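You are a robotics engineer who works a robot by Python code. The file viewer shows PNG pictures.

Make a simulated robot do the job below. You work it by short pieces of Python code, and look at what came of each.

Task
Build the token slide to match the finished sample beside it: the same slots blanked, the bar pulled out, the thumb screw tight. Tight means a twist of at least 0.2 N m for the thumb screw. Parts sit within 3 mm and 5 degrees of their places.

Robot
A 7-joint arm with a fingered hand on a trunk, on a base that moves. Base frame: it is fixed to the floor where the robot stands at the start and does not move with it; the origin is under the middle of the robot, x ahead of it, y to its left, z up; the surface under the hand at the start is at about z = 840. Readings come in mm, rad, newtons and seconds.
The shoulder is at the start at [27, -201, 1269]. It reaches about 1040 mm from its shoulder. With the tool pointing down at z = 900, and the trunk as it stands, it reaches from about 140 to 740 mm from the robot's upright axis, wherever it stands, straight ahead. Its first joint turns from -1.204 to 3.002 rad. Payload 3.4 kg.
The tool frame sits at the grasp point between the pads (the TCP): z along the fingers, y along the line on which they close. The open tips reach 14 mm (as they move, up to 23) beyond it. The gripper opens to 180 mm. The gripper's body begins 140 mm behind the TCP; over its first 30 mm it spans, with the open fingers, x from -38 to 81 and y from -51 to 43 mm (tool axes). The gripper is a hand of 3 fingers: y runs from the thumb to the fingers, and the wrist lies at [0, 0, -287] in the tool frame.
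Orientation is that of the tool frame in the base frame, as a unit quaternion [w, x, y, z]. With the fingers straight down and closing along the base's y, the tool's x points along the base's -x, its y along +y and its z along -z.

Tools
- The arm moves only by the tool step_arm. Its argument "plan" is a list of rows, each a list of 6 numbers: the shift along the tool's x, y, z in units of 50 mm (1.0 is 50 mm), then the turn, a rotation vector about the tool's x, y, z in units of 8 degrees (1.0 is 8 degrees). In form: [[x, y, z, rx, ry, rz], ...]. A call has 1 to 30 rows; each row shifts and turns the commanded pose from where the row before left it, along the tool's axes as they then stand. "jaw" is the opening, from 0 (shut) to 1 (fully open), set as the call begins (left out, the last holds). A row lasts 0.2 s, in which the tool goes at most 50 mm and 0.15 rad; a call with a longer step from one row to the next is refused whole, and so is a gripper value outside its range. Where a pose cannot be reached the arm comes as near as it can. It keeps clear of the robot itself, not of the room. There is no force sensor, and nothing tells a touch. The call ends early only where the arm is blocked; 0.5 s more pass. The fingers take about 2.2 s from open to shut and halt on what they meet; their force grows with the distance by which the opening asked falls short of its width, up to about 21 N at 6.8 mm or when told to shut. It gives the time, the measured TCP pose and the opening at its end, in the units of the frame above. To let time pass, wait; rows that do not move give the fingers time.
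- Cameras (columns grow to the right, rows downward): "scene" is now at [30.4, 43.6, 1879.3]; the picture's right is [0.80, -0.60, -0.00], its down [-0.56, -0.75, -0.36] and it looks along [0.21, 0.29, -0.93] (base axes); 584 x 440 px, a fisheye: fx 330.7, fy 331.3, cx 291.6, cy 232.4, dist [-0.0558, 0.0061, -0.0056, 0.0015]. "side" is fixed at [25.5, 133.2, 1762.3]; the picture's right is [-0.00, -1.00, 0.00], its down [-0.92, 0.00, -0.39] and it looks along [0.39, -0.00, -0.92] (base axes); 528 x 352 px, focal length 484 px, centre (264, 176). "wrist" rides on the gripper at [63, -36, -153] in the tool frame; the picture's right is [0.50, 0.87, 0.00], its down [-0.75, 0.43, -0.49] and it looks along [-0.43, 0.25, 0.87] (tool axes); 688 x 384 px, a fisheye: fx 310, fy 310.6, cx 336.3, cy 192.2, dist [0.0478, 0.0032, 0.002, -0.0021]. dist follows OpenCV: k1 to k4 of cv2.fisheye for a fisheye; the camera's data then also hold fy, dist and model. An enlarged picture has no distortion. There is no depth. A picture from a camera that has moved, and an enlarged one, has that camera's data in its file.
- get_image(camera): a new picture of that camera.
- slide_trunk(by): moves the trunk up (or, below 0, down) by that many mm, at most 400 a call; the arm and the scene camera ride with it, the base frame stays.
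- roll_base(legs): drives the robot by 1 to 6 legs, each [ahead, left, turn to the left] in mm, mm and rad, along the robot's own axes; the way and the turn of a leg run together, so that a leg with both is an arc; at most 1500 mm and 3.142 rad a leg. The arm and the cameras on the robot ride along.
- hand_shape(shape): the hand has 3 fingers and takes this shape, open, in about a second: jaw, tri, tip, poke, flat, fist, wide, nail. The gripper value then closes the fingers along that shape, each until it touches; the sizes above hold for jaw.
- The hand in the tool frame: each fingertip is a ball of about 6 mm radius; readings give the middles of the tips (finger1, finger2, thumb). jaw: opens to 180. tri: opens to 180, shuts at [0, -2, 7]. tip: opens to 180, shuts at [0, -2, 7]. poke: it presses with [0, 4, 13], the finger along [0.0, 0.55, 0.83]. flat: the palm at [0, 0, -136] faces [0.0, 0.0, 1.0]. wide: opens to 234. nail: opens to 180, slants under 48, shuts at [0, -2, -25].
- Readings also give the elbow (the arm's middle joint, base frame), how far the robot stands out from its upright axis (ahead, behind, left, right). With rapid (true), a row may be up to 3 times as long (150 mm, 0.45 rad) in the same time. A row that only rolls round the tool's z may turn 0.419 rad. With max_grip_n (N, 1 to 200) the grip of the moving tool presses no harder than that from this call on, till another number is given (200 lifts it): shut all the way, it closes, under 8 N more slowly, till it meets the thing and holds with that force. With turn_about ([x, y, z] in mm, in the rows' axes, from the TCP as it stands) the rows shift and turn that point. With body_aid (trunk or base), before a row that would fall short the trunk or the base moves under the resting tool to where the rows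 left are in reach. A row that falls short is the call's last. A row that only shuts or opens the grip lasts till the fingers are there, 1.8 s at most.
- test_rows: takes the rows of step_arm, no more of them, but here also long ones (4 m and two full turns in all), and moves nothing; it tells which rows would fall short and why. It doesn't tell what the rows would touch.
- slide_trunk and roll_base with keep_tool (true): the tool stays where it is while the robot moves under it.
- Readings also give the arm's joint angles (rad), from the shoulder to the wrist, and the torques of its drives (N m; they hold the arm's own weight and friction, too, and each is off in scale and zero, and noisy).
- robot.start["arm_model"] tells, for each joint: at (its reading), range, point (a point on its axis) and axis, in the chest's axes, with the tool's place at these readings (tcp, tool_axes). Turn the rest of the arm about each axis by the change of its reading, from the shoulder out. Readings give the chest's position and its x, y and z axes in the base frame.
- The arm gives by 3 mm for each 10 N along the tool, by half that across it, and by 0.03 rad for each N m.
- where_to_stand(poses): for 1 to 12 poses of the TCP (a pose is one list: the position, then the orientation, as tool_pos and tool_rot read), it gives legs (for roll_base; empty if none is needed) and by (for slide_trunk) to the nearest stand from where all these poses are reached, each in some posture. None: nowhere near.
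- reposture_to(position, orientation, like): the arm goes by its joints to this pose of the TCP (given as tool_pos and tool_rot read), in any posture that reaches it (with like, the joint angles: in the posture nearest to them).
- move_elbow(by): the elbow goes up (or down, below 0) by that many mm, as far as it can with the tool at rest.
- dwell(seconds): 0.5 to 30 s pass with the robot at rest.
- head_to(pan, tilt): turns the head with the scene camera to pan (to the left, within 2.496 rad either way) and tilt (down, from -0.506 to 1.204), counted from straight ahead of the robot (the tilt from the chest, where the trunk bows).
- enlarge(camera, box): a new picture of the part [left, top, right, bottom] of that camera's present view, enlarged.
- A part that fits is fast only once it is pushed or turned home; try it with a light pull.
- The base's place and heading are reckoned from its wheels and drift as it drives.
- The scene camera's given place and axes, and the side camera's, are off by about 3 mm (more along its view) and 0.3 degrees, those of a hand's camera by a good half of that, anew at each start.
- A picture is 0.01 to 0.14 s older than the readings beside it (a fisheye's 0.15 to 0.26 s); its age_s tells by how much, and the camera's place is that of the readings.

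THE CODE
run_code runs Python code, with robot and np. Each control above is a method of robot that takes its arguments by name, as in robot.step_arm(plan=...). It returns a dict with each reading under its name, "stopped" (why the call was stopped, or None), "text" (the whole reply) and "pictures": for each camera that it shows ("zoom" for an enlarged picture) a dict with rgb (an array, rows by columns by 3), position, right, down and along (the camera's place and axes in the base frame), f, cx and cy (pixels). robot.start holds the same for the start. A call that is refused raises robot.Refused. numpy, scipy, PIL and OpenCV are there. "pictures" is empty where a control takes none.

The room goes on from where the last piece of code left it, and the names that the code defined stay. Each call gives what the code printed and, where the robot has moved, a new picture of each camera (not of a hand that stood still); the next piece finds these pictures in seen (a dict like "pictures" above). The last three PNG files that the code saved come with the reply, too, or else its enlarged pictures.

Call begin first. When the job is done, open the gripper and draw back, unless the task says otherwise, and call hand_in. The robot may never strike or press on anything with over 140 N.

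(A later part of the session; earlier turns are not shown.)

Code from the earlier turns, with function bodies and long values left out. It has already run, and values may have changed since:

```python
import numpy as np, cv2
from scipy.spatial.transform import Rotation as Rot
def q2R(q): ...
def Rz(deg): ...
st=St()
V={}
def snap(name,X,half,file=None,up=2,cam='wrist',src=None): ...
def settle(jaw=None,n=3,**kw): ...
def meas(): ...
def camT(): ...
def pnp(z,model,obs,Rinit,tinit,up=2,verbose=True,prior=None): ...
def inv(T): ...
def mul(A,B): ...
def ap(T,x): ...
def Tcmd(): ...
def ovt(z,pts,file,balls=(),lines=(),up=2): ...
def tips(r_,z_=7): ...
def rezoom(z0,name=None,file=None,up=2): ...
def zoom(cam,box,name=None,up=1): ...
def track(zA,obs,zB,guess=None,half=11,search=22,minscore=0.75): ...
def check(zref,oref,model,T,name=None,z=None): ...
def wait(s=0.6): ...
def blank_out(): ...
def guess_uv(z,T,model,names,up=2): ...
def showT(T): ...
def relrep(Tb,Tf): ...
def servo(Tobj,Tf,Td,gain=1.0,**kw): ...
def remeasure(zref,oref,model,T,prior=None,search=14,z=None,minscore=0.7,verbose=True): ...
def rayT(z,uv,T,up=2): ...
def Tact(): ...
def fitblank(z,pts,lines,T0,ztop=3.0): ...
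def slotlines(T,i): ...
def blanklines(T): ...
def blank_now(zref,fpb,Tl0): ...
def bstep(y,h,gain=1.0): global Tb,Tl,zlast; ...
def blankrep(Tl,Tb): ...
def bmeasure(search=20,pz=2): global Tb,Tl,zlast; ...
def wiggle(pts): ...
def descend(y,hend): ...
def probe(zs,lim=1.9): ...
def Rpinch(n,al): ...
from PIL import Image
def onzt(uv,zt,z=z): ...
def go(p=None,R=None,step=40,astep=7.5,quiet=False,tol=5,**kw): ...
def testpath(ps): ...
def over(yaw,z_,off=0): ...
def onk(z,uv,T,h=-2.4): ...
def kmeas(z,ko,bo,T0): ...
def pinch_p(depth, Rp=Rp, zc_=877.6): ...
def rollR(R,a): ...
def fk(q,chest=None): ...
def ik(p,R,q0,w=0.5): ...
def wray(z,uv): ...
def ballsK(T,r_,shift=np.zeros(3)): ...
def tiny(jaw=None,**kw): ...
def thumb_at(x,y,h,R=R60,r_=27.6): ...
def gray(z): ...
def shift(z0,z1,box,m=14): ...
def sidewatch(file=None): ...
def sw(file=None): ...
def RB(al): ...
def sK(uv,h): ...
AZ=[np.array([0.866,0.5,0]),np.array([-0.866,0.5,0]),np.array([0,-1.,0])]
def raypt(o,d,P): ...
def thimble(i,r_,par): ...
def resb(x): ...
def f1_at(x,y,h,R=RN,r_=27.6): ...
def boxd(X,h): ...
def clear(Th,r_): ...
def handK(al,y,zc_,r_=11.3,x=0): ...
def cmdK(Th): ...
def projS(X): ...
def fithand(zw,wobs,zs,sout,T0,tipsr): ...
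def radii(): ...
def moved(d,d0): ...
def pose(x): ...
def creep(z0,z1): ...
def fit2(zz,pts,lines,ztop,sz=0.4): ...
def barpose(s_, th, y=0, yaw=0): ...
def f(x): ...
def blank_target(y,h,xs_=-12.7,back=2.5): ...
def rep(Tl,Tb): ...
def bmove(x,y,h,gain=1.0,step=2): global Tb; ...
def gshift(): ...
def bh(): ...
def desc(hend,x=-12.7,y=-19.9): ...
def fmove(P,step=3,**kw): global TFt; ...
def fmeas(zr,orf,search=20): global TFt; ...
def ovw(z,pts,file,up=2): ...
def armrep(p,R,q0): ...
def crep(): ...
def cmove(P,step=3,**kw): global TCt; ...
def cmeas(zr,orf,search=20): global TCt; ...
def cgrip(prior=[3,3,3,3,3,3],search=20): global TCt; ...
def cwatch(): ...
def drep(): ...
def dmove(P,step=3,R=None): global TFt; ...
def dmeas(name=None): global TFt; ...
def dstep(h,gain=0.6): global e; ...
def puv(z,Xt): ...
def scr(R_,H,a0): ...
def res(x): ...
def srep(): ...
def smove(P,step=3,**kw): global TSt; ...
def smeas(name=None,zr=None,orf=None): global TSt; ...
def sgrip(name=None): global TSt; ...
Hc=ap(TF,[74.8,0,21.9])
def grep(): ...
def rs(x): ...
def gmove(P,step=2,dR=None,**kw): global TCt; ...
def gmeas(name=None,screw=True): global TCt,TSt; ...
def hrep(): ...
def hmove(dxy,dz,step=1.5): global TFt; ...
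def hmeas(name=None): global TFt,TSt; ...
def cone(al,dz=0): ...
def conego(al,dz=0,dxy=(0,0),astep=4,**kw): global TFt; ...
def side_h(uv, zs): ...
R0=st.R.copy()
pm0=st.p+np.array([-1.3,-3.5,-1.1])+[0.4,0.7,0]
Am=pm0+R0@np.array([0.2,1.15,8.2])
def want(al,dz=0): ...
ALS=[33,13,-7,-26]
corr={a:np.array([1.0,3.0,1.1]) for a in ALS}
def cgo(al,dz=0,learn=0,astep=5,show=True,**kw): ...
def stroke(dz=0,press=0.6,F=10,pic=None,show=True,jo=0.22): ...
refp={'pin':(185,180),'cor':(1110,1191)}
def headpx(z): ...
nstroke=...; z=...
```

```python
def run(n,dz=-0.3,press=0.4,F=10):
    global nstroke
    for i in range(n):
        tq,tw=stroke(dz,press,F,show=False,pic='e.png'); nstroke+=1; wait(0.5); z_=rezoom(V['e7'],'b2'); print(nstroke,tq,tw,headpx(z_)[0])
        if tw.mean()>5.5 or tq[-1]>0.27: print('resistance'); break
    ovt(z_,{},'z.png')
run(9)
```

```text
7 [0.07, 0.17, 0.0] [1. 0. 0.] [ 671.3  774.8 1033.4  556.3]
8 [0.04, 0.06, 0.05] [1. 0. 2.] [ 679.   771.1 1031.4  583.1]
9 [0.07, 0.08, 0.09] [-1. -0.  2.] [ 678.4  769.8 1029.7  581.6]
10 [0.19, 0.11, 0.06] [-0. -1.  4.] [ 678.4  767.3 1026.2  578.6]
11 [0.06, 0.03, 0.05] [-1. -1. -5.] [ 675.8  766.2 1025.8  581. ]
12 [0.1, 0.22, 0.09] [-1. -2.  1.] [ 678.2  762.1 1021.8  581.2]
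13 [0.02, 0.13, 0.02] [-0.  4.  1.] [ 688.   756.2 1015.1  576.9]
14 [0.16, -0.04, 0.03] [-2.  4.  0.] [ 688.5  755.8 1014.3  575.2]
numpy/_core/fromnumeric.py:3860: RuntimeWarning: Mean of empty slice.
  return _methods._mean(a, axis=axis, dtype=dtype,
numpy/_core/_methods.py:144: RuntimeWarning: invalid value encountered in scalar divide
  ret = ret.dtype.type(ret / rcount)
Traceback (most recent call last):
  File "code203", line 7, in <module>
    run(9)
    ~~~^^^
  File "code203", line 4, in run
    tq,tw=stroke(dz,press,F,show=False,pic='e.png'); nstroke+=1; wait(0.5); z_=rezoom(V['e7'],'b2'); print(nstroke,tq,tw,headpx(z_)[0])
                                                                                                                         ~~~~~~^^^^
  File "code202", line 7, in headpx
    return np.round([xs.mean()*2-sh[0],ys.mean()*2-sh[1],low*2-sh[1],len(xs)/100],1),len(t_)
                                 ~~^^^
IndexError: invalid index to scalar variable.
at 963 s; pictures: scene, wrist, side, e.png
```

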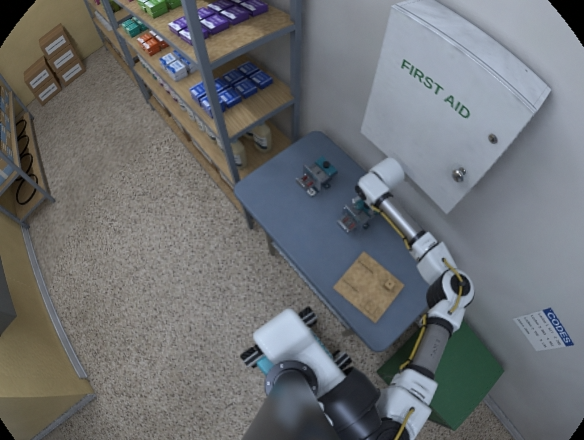

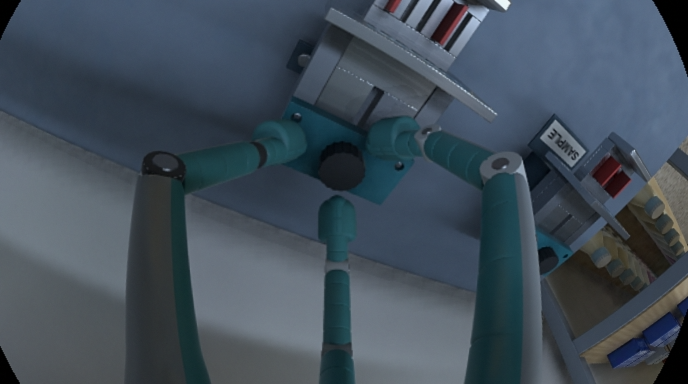

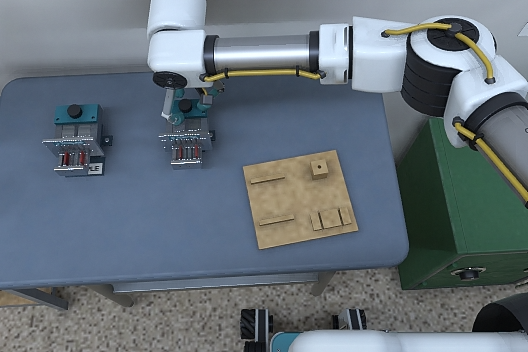

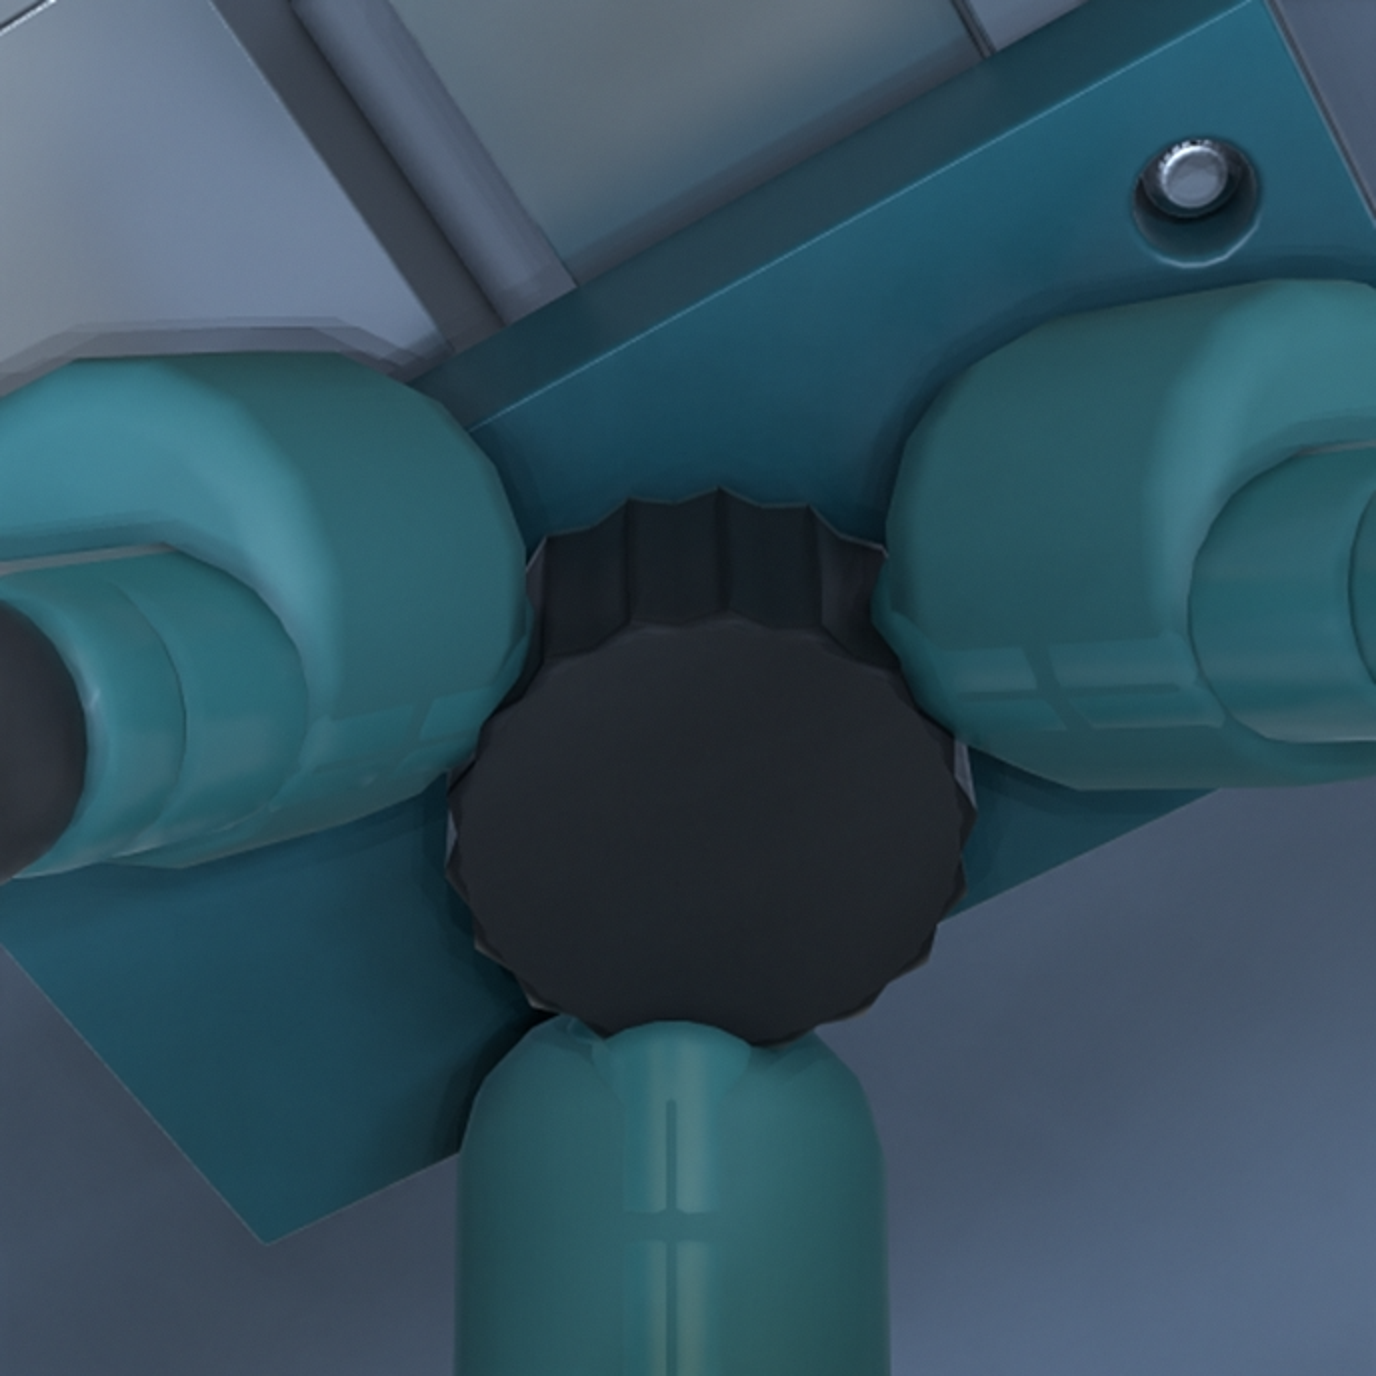

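```python
print(st.last['text']); print(np.array(st.last['tool_pos'])-want(33,-0.3)[0], np.degrees(Rot.from_matrix(q2R(st.last['tool_rot'])@st.R.T).as_rotvec()))
z=rezoom(V['e7'],'b3','z.png'); zz=snap('g5s',Hc+[0,0,15],22,'s.png',2,'side')
```

```text
t: 962.8
tool_pos: [531.4, 285.7, 937.0]
tool_rot: [0.058, -0.019, 0.997, 0.051]
gripper_width: 39.1
shape: jaw
fingertips: [[23.3, 12.2, 6.7], [-21.3, 13.0, 7.2], [0.9, -26.0, 7.8]]
joint angles: [1.316, -0.213, -1.696, 1.262, 1.239, -1.321, -0.082]
joint torques: [24.27, -2.14, 8.1, 0.39, -1.19, 0.05, 0.02]
elbow: [378.3, -89.5, 1270.7]
trunk travel left (down, up): [-475.0, 67.0]
robot x, y, heading: [1.0, -4.2, 0.0]
stands out: [590.0, 256.0, 324.0, 272.0]
chest position: [3.6, -1.1, 1368.9]
chest axes: [[1.0, 0.0, -0.0052], [0.0, 1.0, 0.0006], [0.0052, -0.0006, 1.0]]
head pan, tilt: [0.932, 1.201]
[-0.74 -2.26 -0.93] [ 0.24  0.49 -0.69]
at 963 s; pictures: z.png, s.png
```

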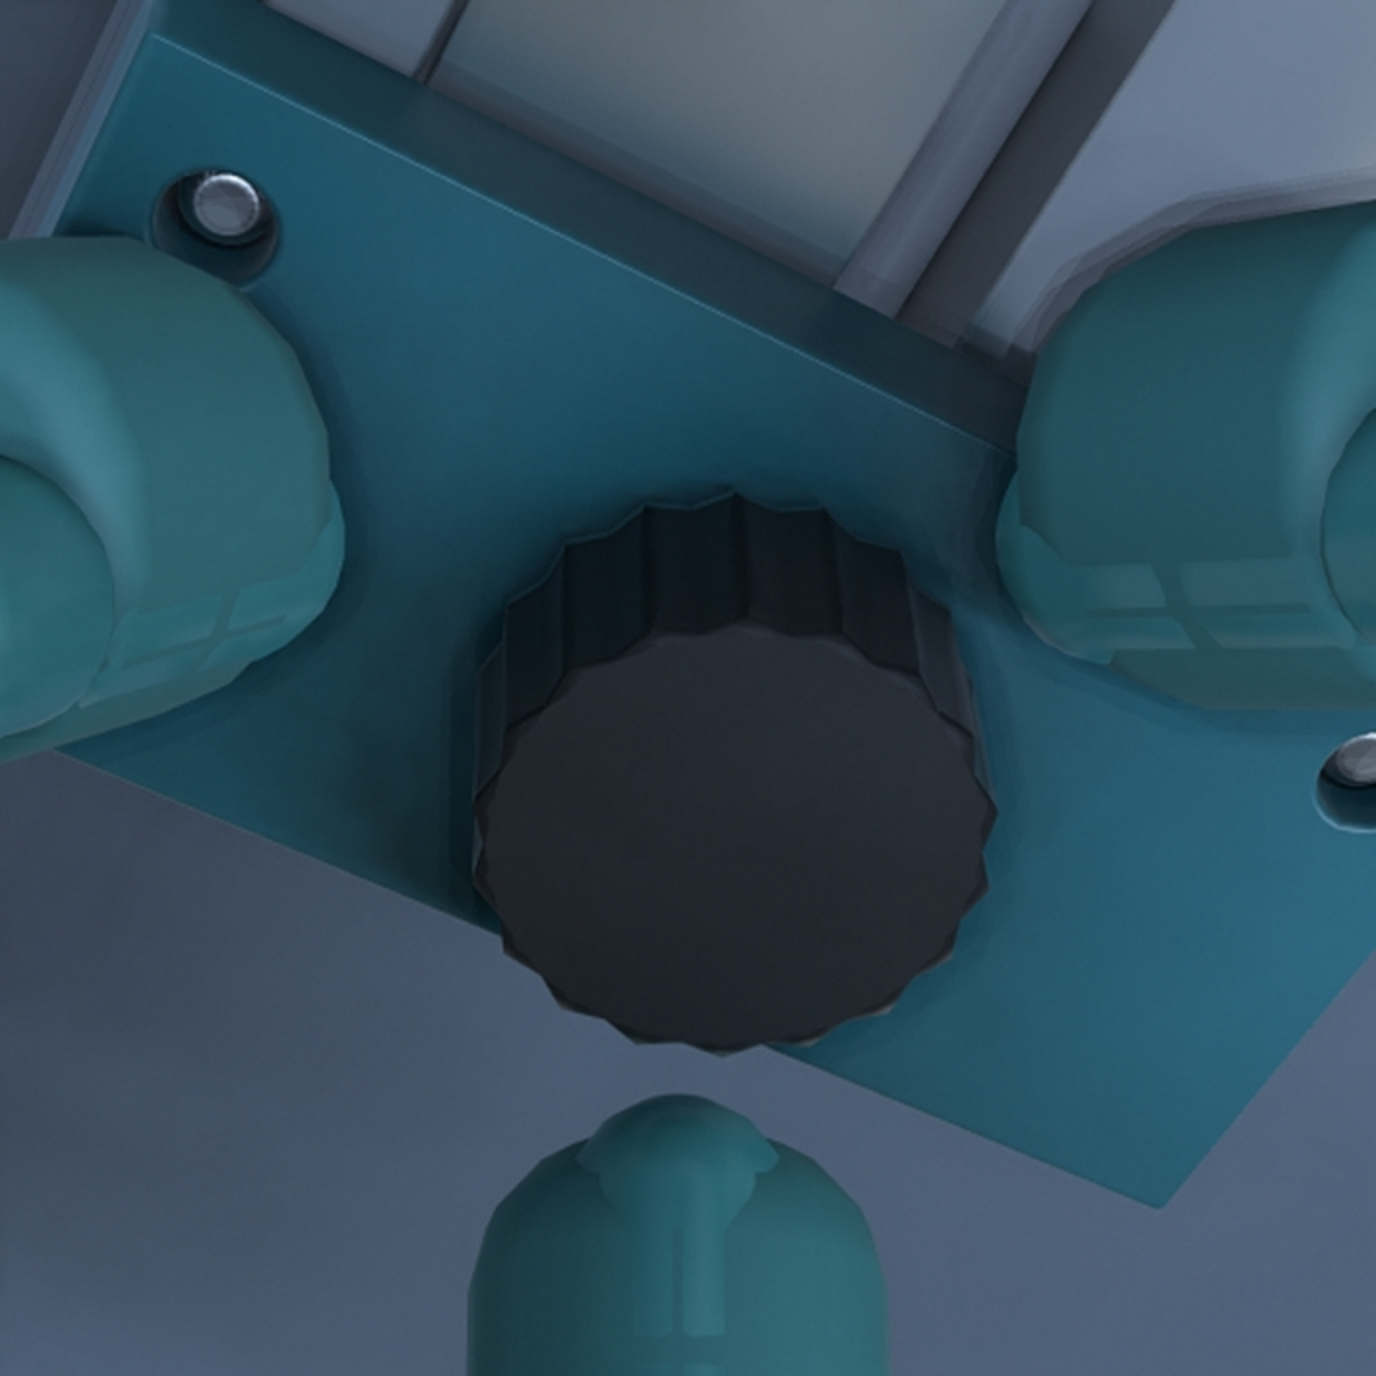

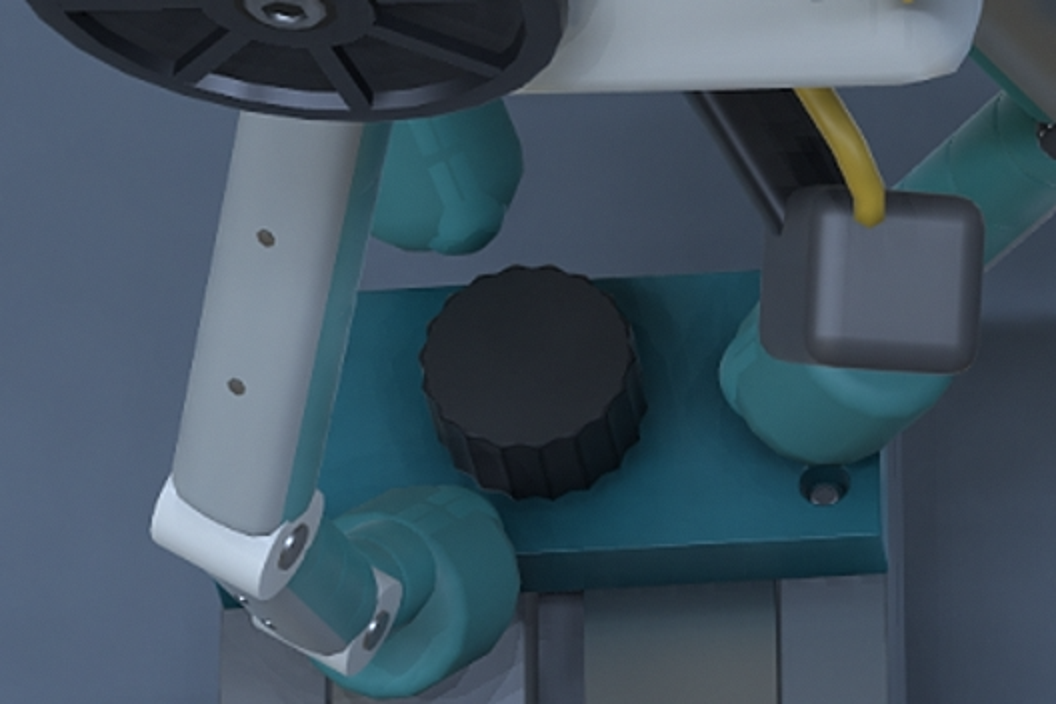

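```python
def resync(dz,g=0.6):
    er=np.array(st.last['tool_pos'])-want(33,dz)[0]; rv=Rot.from_matrix(q2R(st.last['tool_rot'])@st.R.T).as_rotvec()
    st.p=st.p+g*er; st.R=Rot.from_rotvec(g*rv).as_matrix()@st.R; return er.round(1)
resync(-0.3,0.9); cgo(33,-0.3)
def sidetop():
    zz=snap('gS',Hc+[0,0,15],22,None,2,'side'); im=cv2.GaussianBlur(np.asarray(zz['rgb']).astype(np.float32),(0,0),0.7)[...,2]
    pr=im[120:150,250:282].mean(1); mid=(pr[:4].mean()+pr[-4:].mean())/2; i=np.argmax(pr<mid); return round(float((120+i-(mid-pr[i])/(pr[i-1]-pr[i]))*2),2)
print(sidetop())
def run(n,dz=-0.3,press=0.3,F=10):
    global nstroke
    for i in range(n):
        tq,tw=stroke(dz,press,F,show=False,pic='e.png'); nstroke+=1; wait(0.5); z_=rezoom(V['e7'],'b2'); print(nstroke,tq,tw,'side',sidetop(),'err',resync(dz))
        if tw.mean()>5.5 or tq[-1]>0.27: print('resistance'); break
    ovt(z_,{},'z.png')
run(7)
```

```text
al 33 err [ 0.5  0.8 -1.6] q2 -0.223 tq [25.87, -2.34, 8.02, 0.78, -1.06, 0.19, 0.14] w 40.3
265.44
16 [0.02, 0.04, 0.06] [-1.  2.  0.] side 266.21 err [-0.2 -1.1 -2. ]
17 [0.14, 0.15, 0.17] [-1. -0.  1.] side 267.18 err [ 1.5  1.  -0.2]
18 [0.09, 0.08, 0.11] [ 1. -1.  1.] side 268.19 err [-0.1 -0.6  0.1]
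19 [0.1, 0.08, -0.01] [-1. -1.  1.] side 269.09 err [0.9 0.1 0.3]
20 [0.12, 0.12, 0.04] [ 0. -0.  1.] side 269.68 err [-1.1  0.7 -0.1]
21 [0.11, 0.04, 0.04] [ 2. -3. -1.] side 270.38 err [ 1.1 -0.5 -0. ]
22 [0.05, 0.07, 0.2] [1. 2. 1.] side 270.92 err [-0.1  0.9 -0. ]
at 1040 s; pictures: scene, wrist, side, e.png, z.png
```

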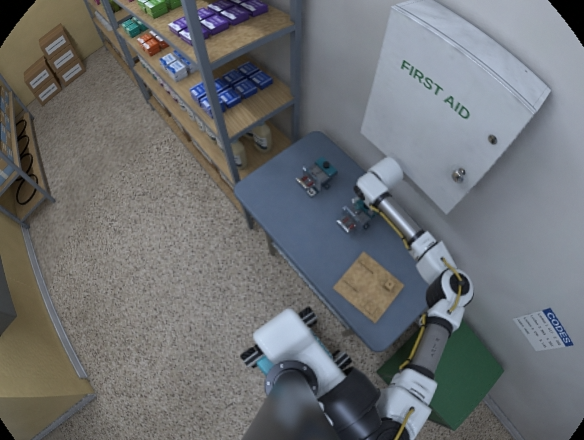

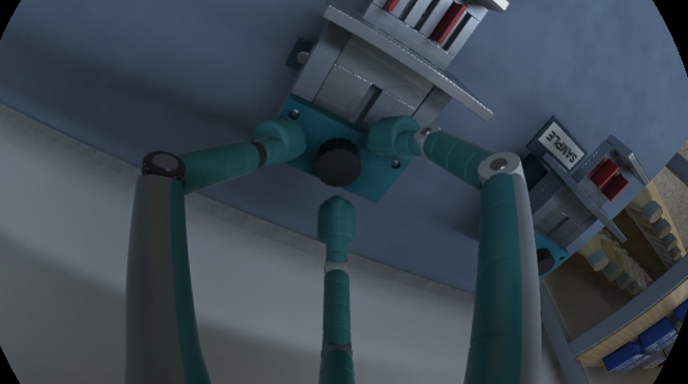

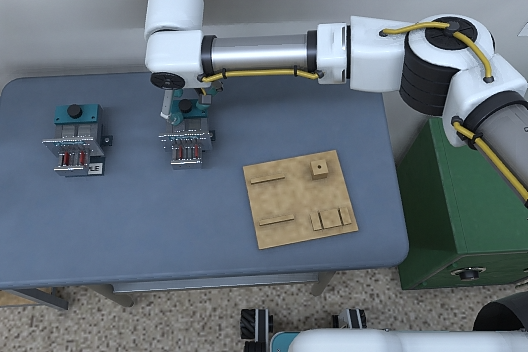

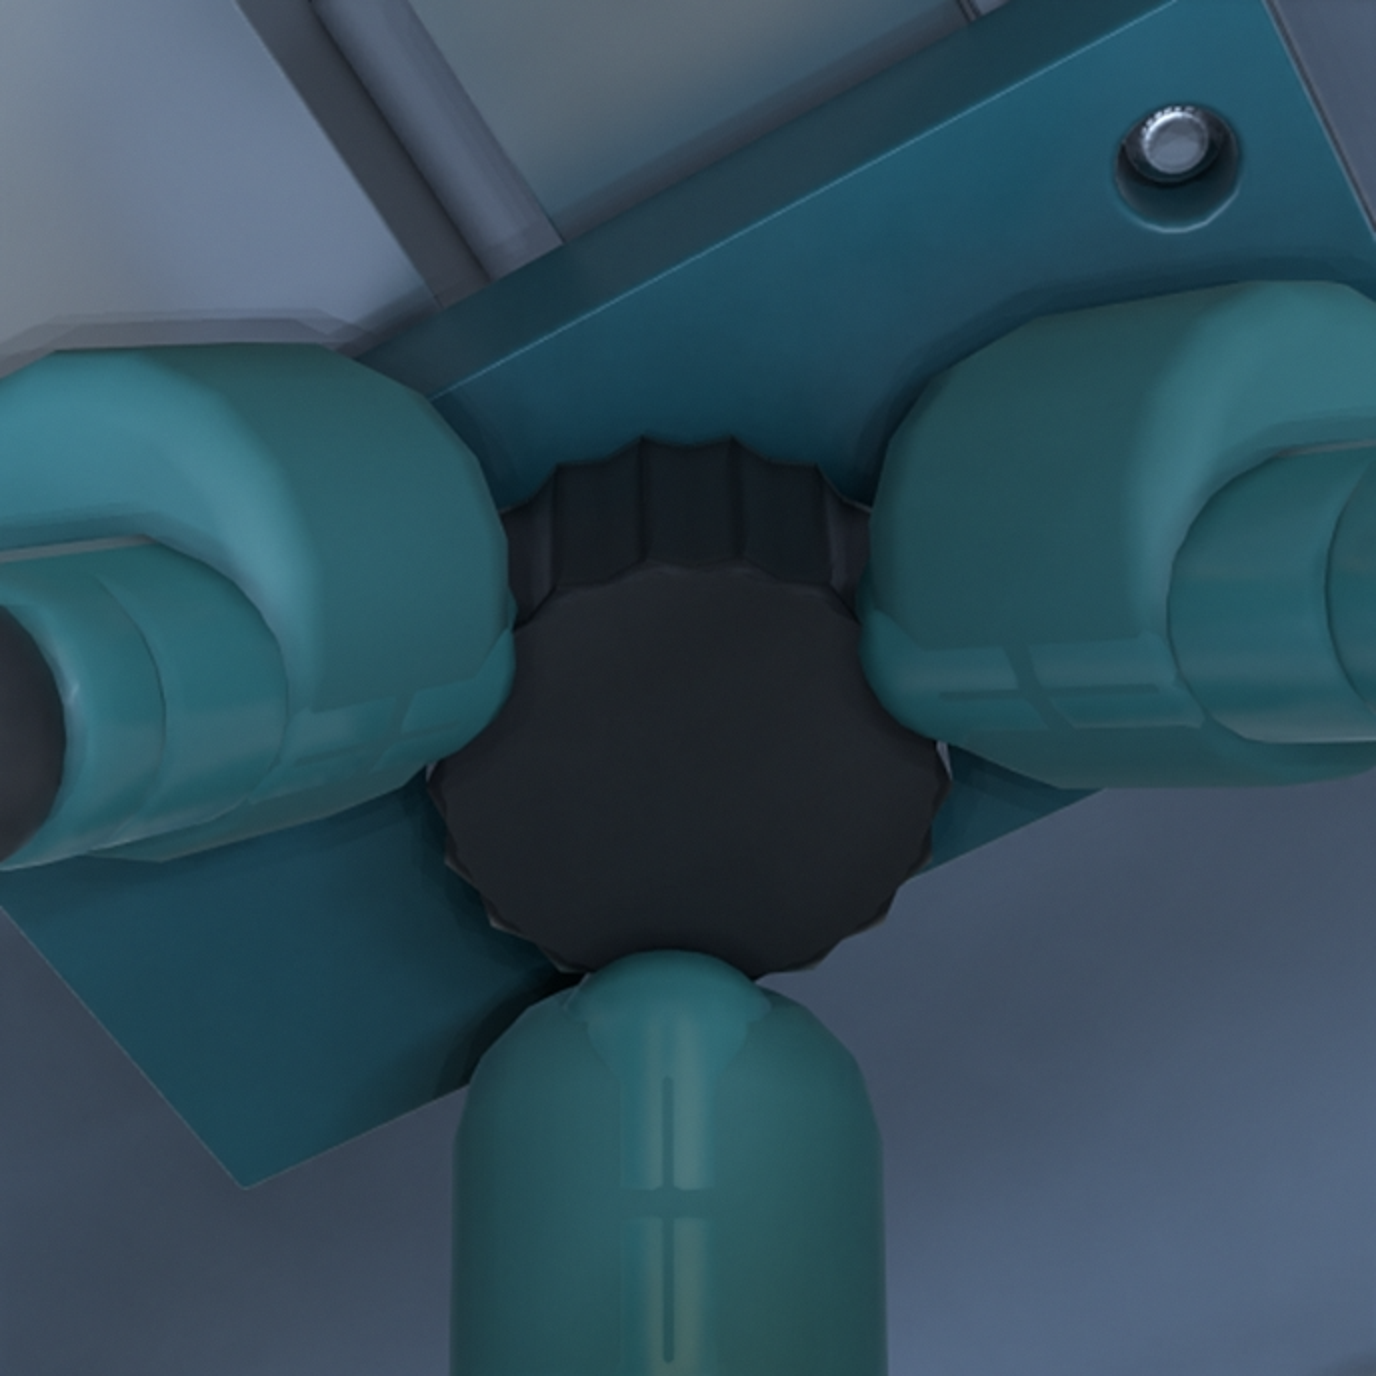

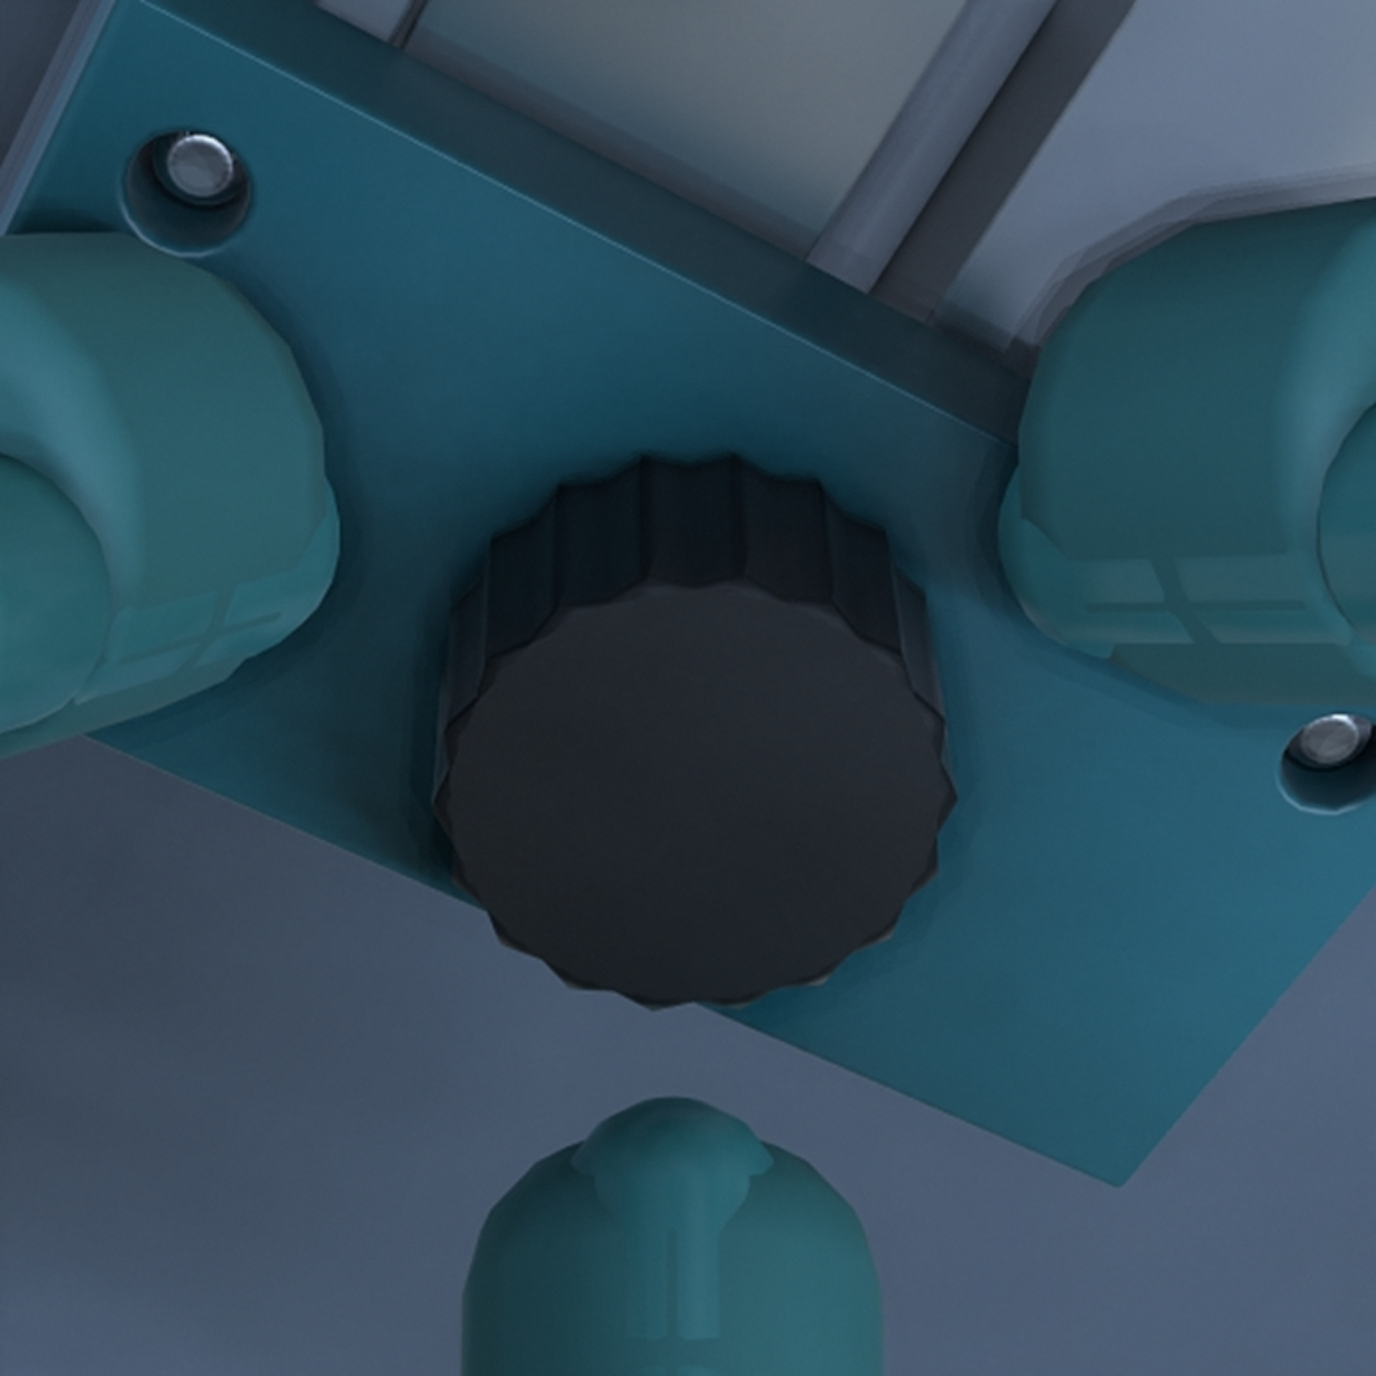

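```python
run(4,dz=-1.0,press=0.2,F=14)
```

```text
23 [-0.01, 0.19, 0.09] [-1. -0.  2.] side 271.49 err [ 0.4 -0.7  0.4]
24 [0.06, 0.05, -0.05] [-1. -3.  0.] side 271.81 err [-0.6 -0.5  1.2]
25 [0.14, 0.21, 0.24] [-7. -2.  1.] side 272.61 err [ 0.3 -0.4 -0.5]
26 [0.26, 0.31, 0.47] [-5. -3.  2.] side 272.75 err [ 0.1 -1.2 -0. ]
resistance
at 1081 s; pictures: scene, wrist, side, e.png, z.png
```

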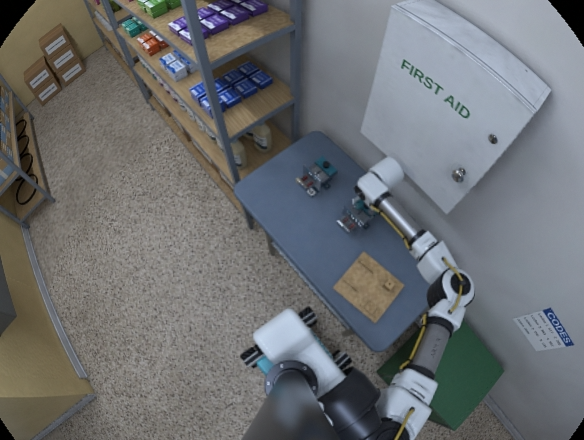

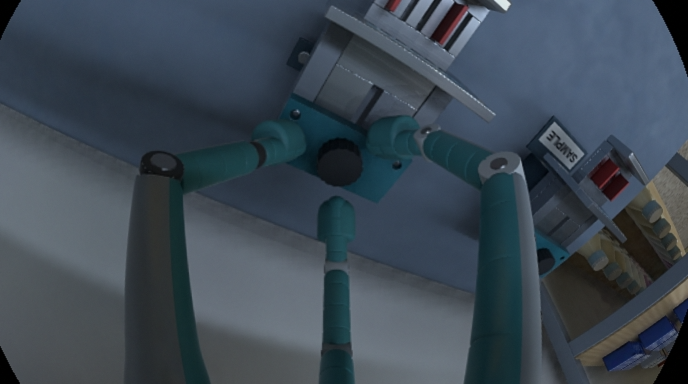

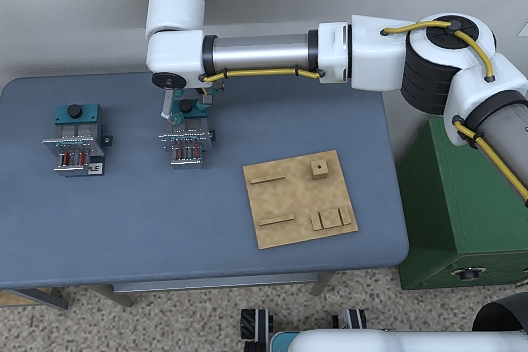

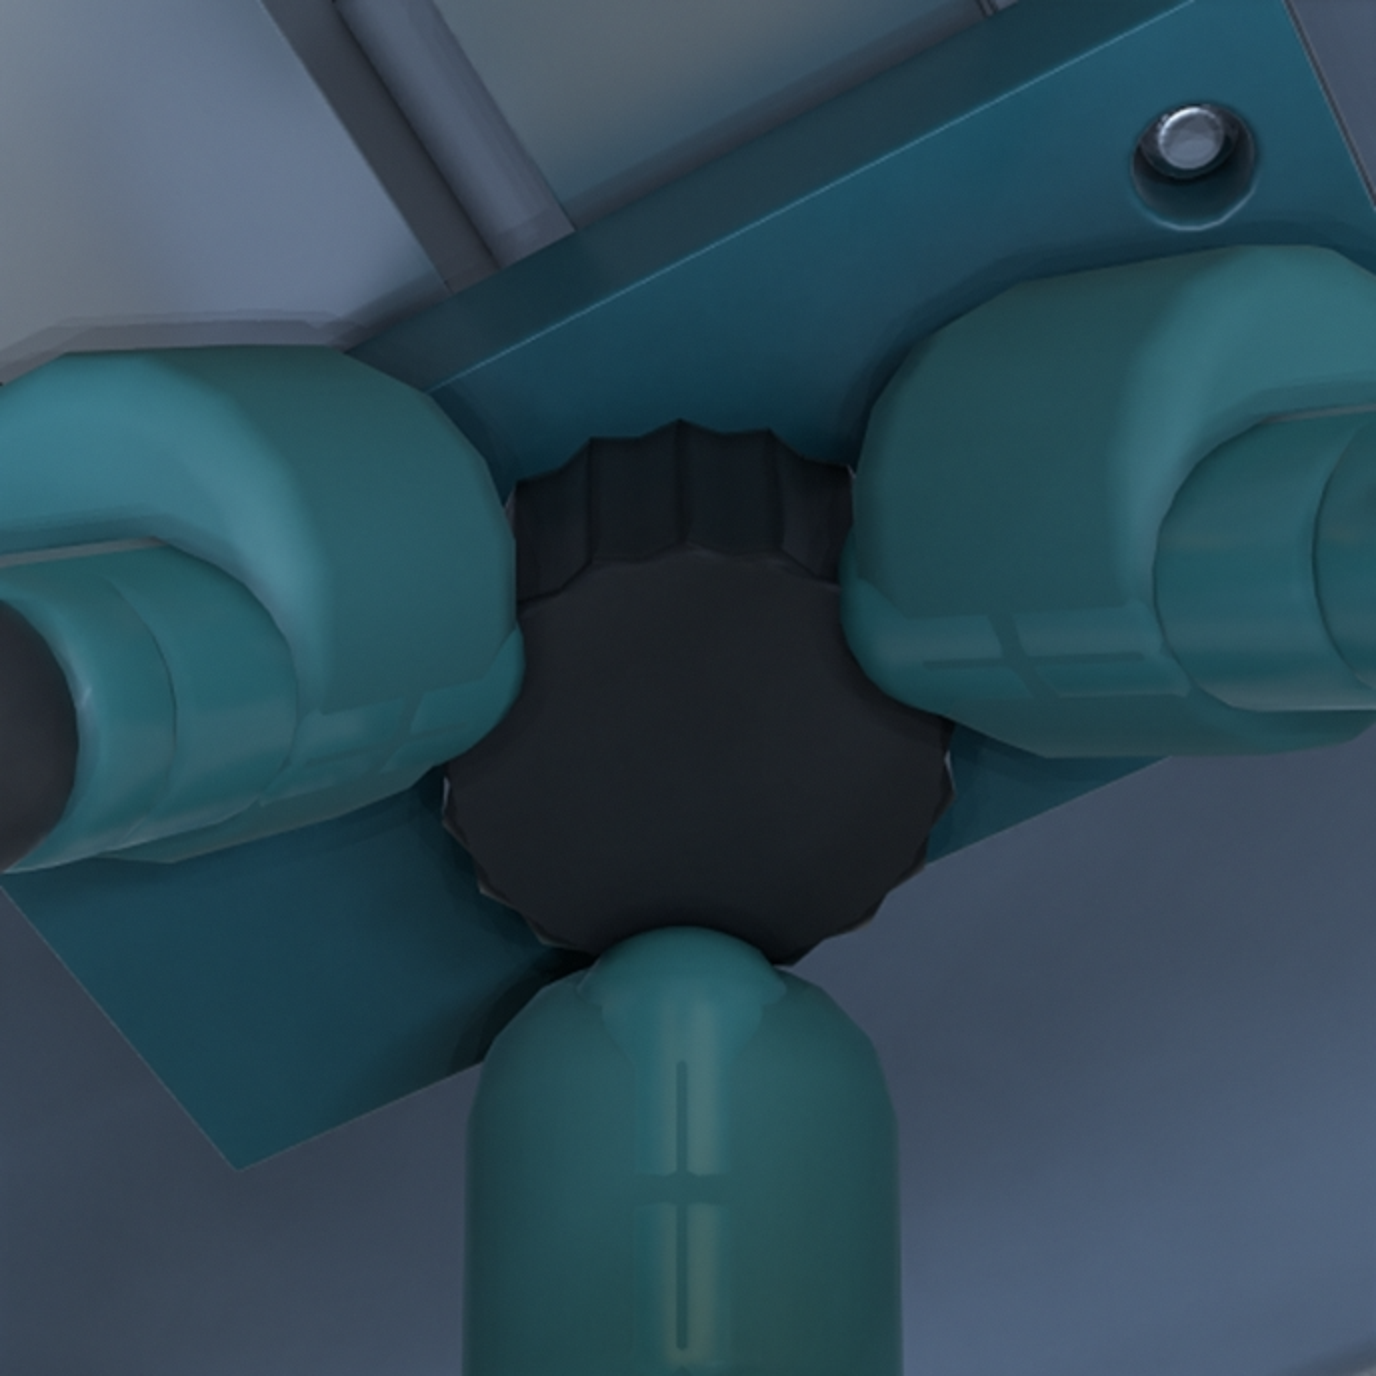

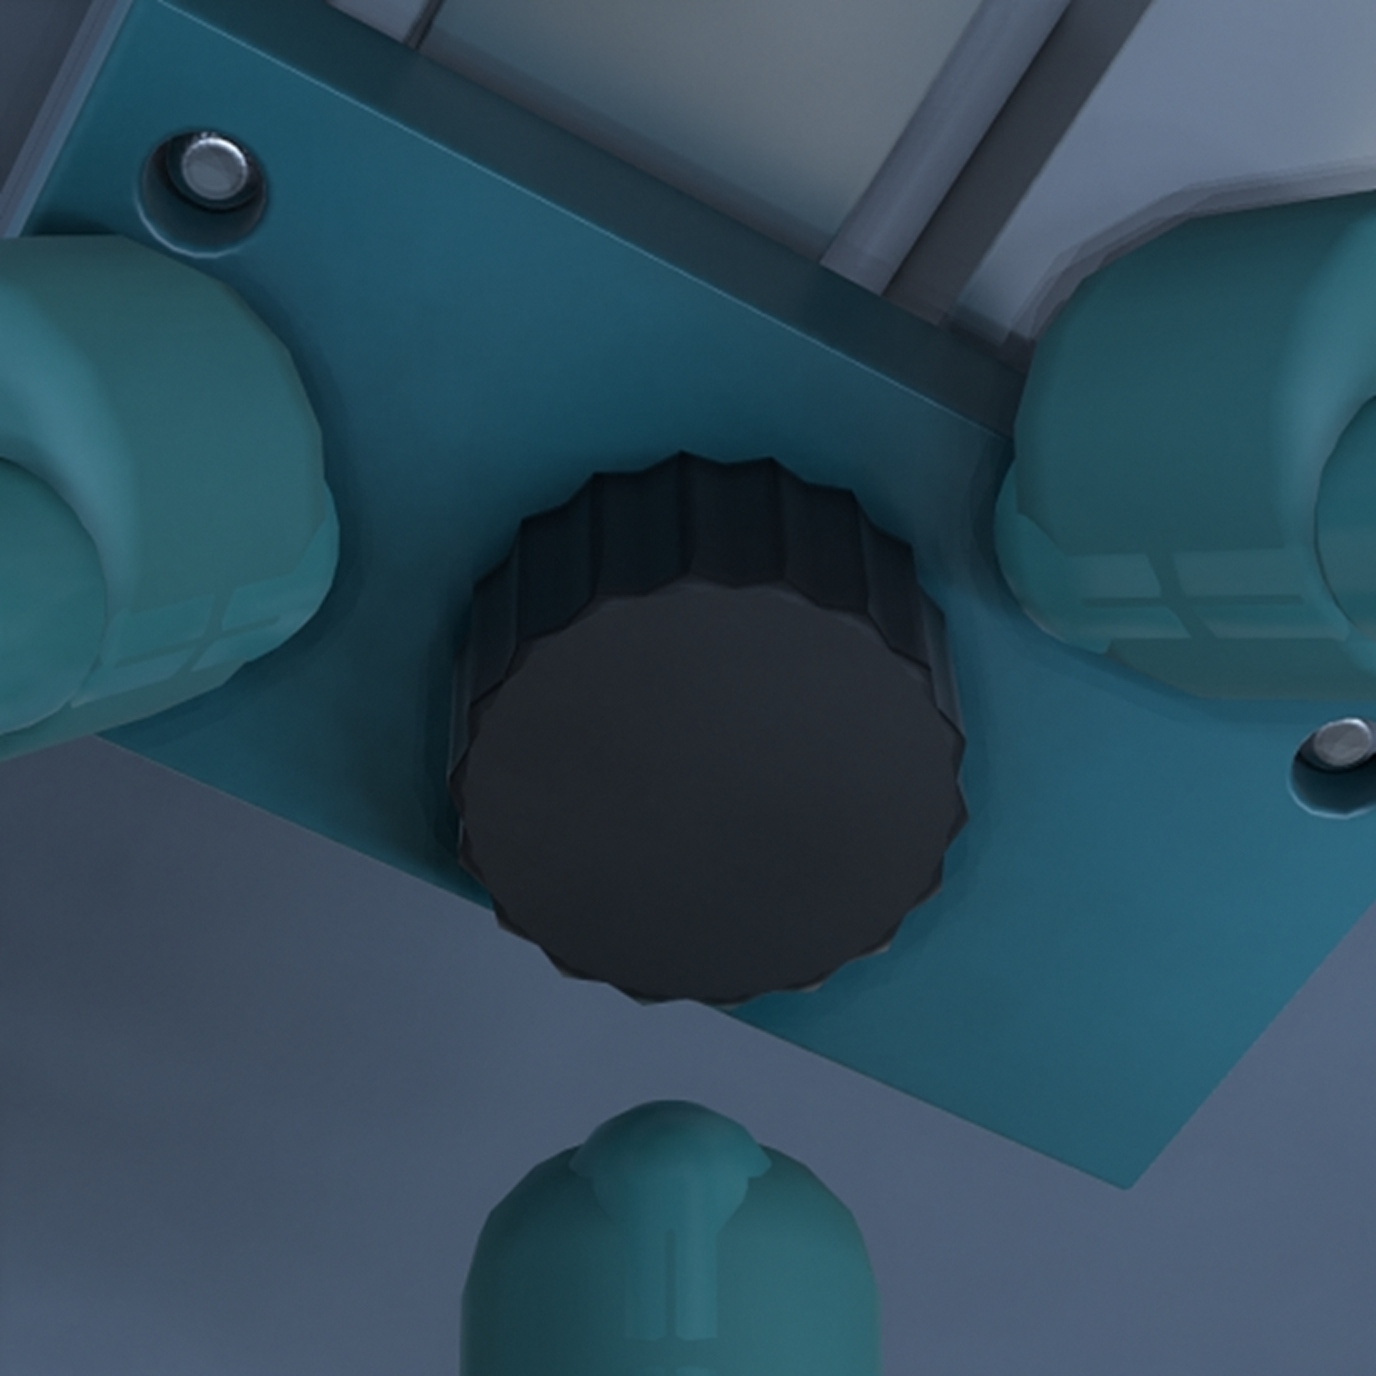

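```python
def tavg(n=4):
    T_=[]
    for i in range(n): settle(n=1); T_.append(st.last['joint torques'])
    return np.mean(T_,0).round(2),np.std(T_,0)[6].round(3)
def cany(al,dz):
    c_=np.array([np.interp(al,ALS[::-1],[corr[a][j] for a in ALS[::-1]]) for j in range(3)]); p_,R_=want(al,dz); return go(p_+c_,R_,step=3,astep=3,quiet=True,tol=8)
cgo(33,-0.7); za=snap('tA',Hc+[0,0,13],10,None,2,'side')
print('open',tavg(6))
settle(jaw=0.0,max_grip_n=18,n=1); print('shut',tavg(6),st.last['gripper_width']); rezoom(V['e7'],'tw0')
for al in [30,27,24,21,18,15,12]:
    cany(al,-0.7); m_,s_=tavg(4); print(al,m_,s_); rezoom(V['e7'],'tw%d'%al)
    if m_[6]>0.58: break
zb=snap('tB',Hc+[0,0,13],10,None,2,'side')
Image.fromarray(np.hstack([np.asarray(V['tw0']['rgb']),np.asarray(V['tw%d'%al]['rgb'])]).astype('uint8')).save('z.png')
Image.fromarray(np.hstack([np.asarray(za['rgb']),np.asarray(zb['rgb'])]).astype('uint8')).save('s.png')
```

```text
al 33 err [-0.  -0.3  1.2] q2 -0.218 tq [25.77, -2.44, 8.61, 1.21, -0.95, 0.05, 0.03] w 39.6
open (array([25.5 , -2.66,  8.27,  0.84, -1.05,  0.08,  0.04]), np.float64(0.029))
shut (array([24.34, -2.68,  8.09,  0.66, -0.79,  0.11,  0.08]), np.float64(0.062)) 21.5
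30 [23.66 -1.74  7.28  0.07 -0.93  0.12  0.11] 0.069
27 [23.23 -0.09  6.51 -0.8  -1.6   0.01  0.06] 0.064
24 [21.79 -1.42  6.35 -0.3  -0.81 -0.02  0.1 ] 0.029
21 [22.42 -1.14  6.22  0.14 -0.89 -0.15  0.08] 0.025
18 [22.07 -1.45  6.27 -0.32 -0.92 -0.21  0.13] 0.039
15 [22.15 -1.04  5.72  0.33 -0.92 -0.2   0.11] 0.06
12 [22.16 -0.75  5.92  0.21 -0.72 -0.44  0.11] 0.046
at 1102 s; pictures: scene, wrist, side, z.png, s.png
```

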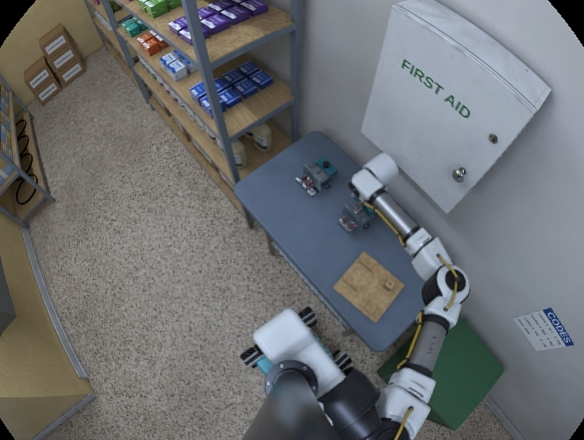

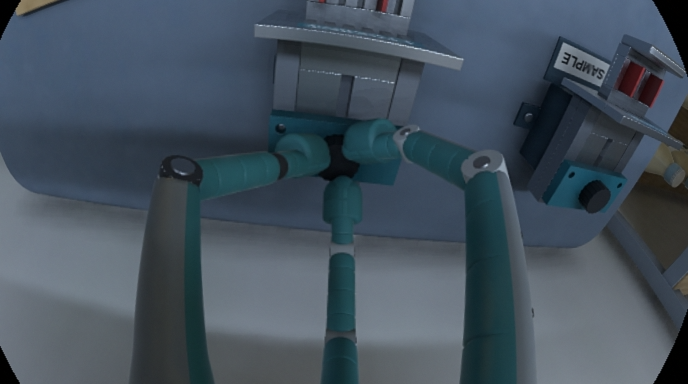

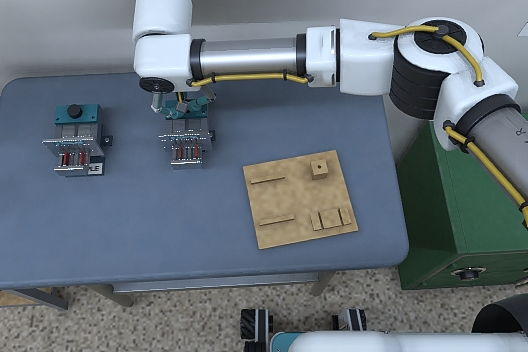

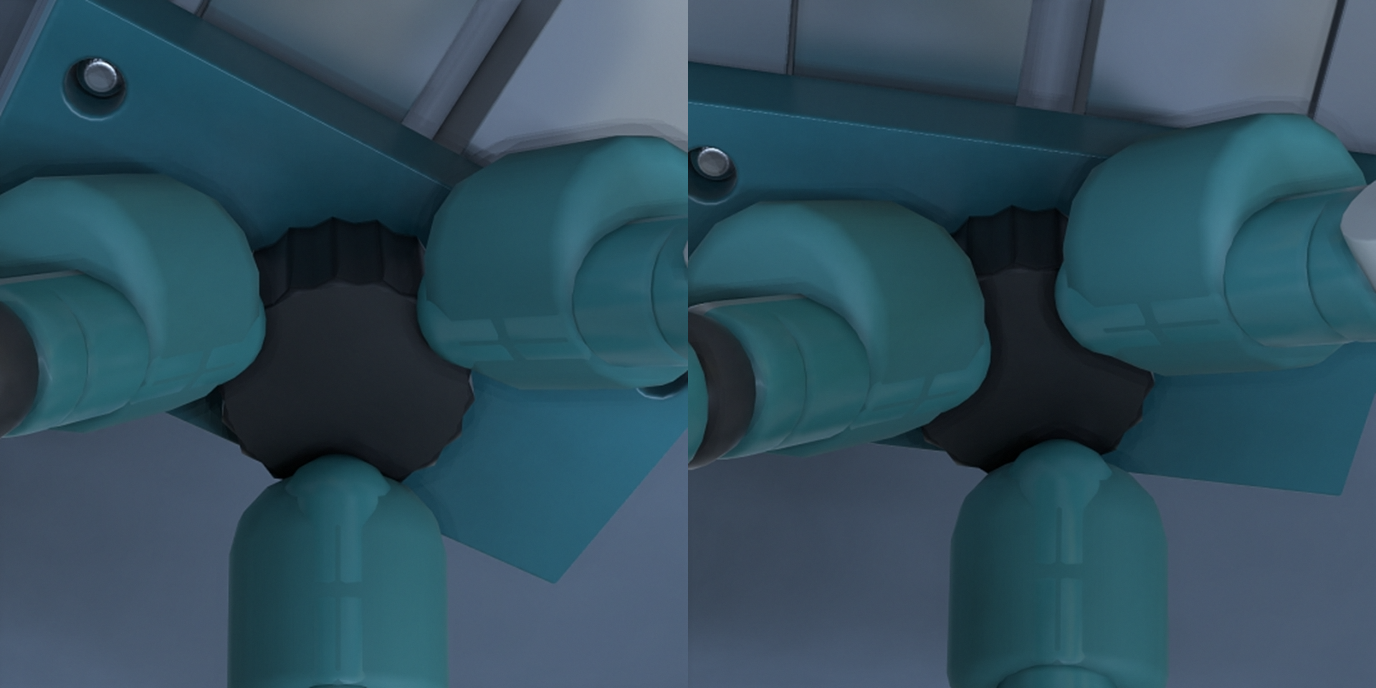

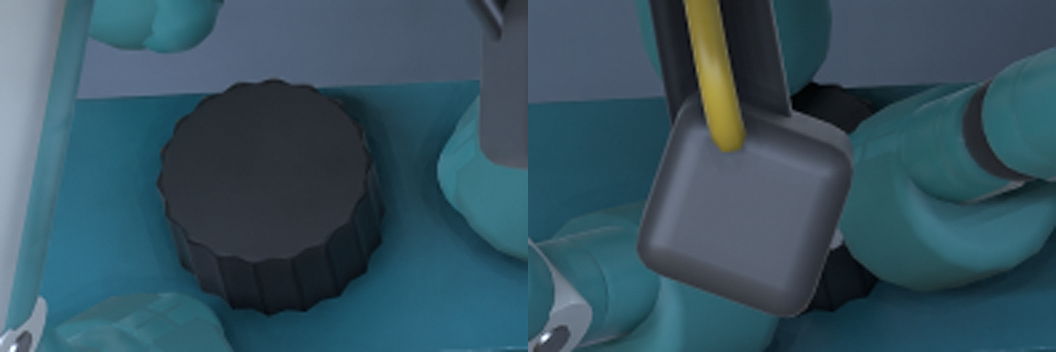

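```python
settle(jaw=0.2,n=1); cgo(33,-0.7); wait(0.5); print(resync(-0.7,0.7)); cgo(33,-0.7)
for dz in [-1.7,-2.7,-3.7]:
    cgo(33,dz,show=False); m_,s_=tavg(3); print(dz,(np.array(st.last['tool_pos'])-want(33,0)[0]).round(1),m_)
    if m_[0]<23.2: break
z=rezoom(V['e7'],'tl','z.png'); zb=snap('tB',Hc+[0,0,13],10,None,2,'side')
Image.fromarray(np.hstack([np.asarray(za['rgb']),np.asarray(zb['rgb'])]).astype('uint8')).save('s.png')
```

```text
al 33 err [-0.2 -0.5  0.8] q2 -0.218 tq [26.25, -2.71, 8.28, 0.83, -1.02, 0.15, 0.05] w 38.1
[-0.2 -0.3  0.9]
 al 33 err [-0.3 -0.3  0.9] q2 -0.218 tq [25.4, -2.29, 8.37, 1.29, -0.96, 0.01, 0.05] w 38.1
-1.7 [ 0.8 -0.4 -0.7] [25.13 -2.18  8.61  1.14 -1.07  0.14  0.04]
-2.7 [ 0.9  1.5 -1.2] [24.63 -2.71  8.27  0.84 -0.81  0.11  0.05]
-3.7 [ 0.9  1.7 -1.6] [24.02 -2.6   7.98  0.94 -0.92  0.02  0.03]
at 1111 s; pictures: scene, wrist, side, z.png, s.png
```

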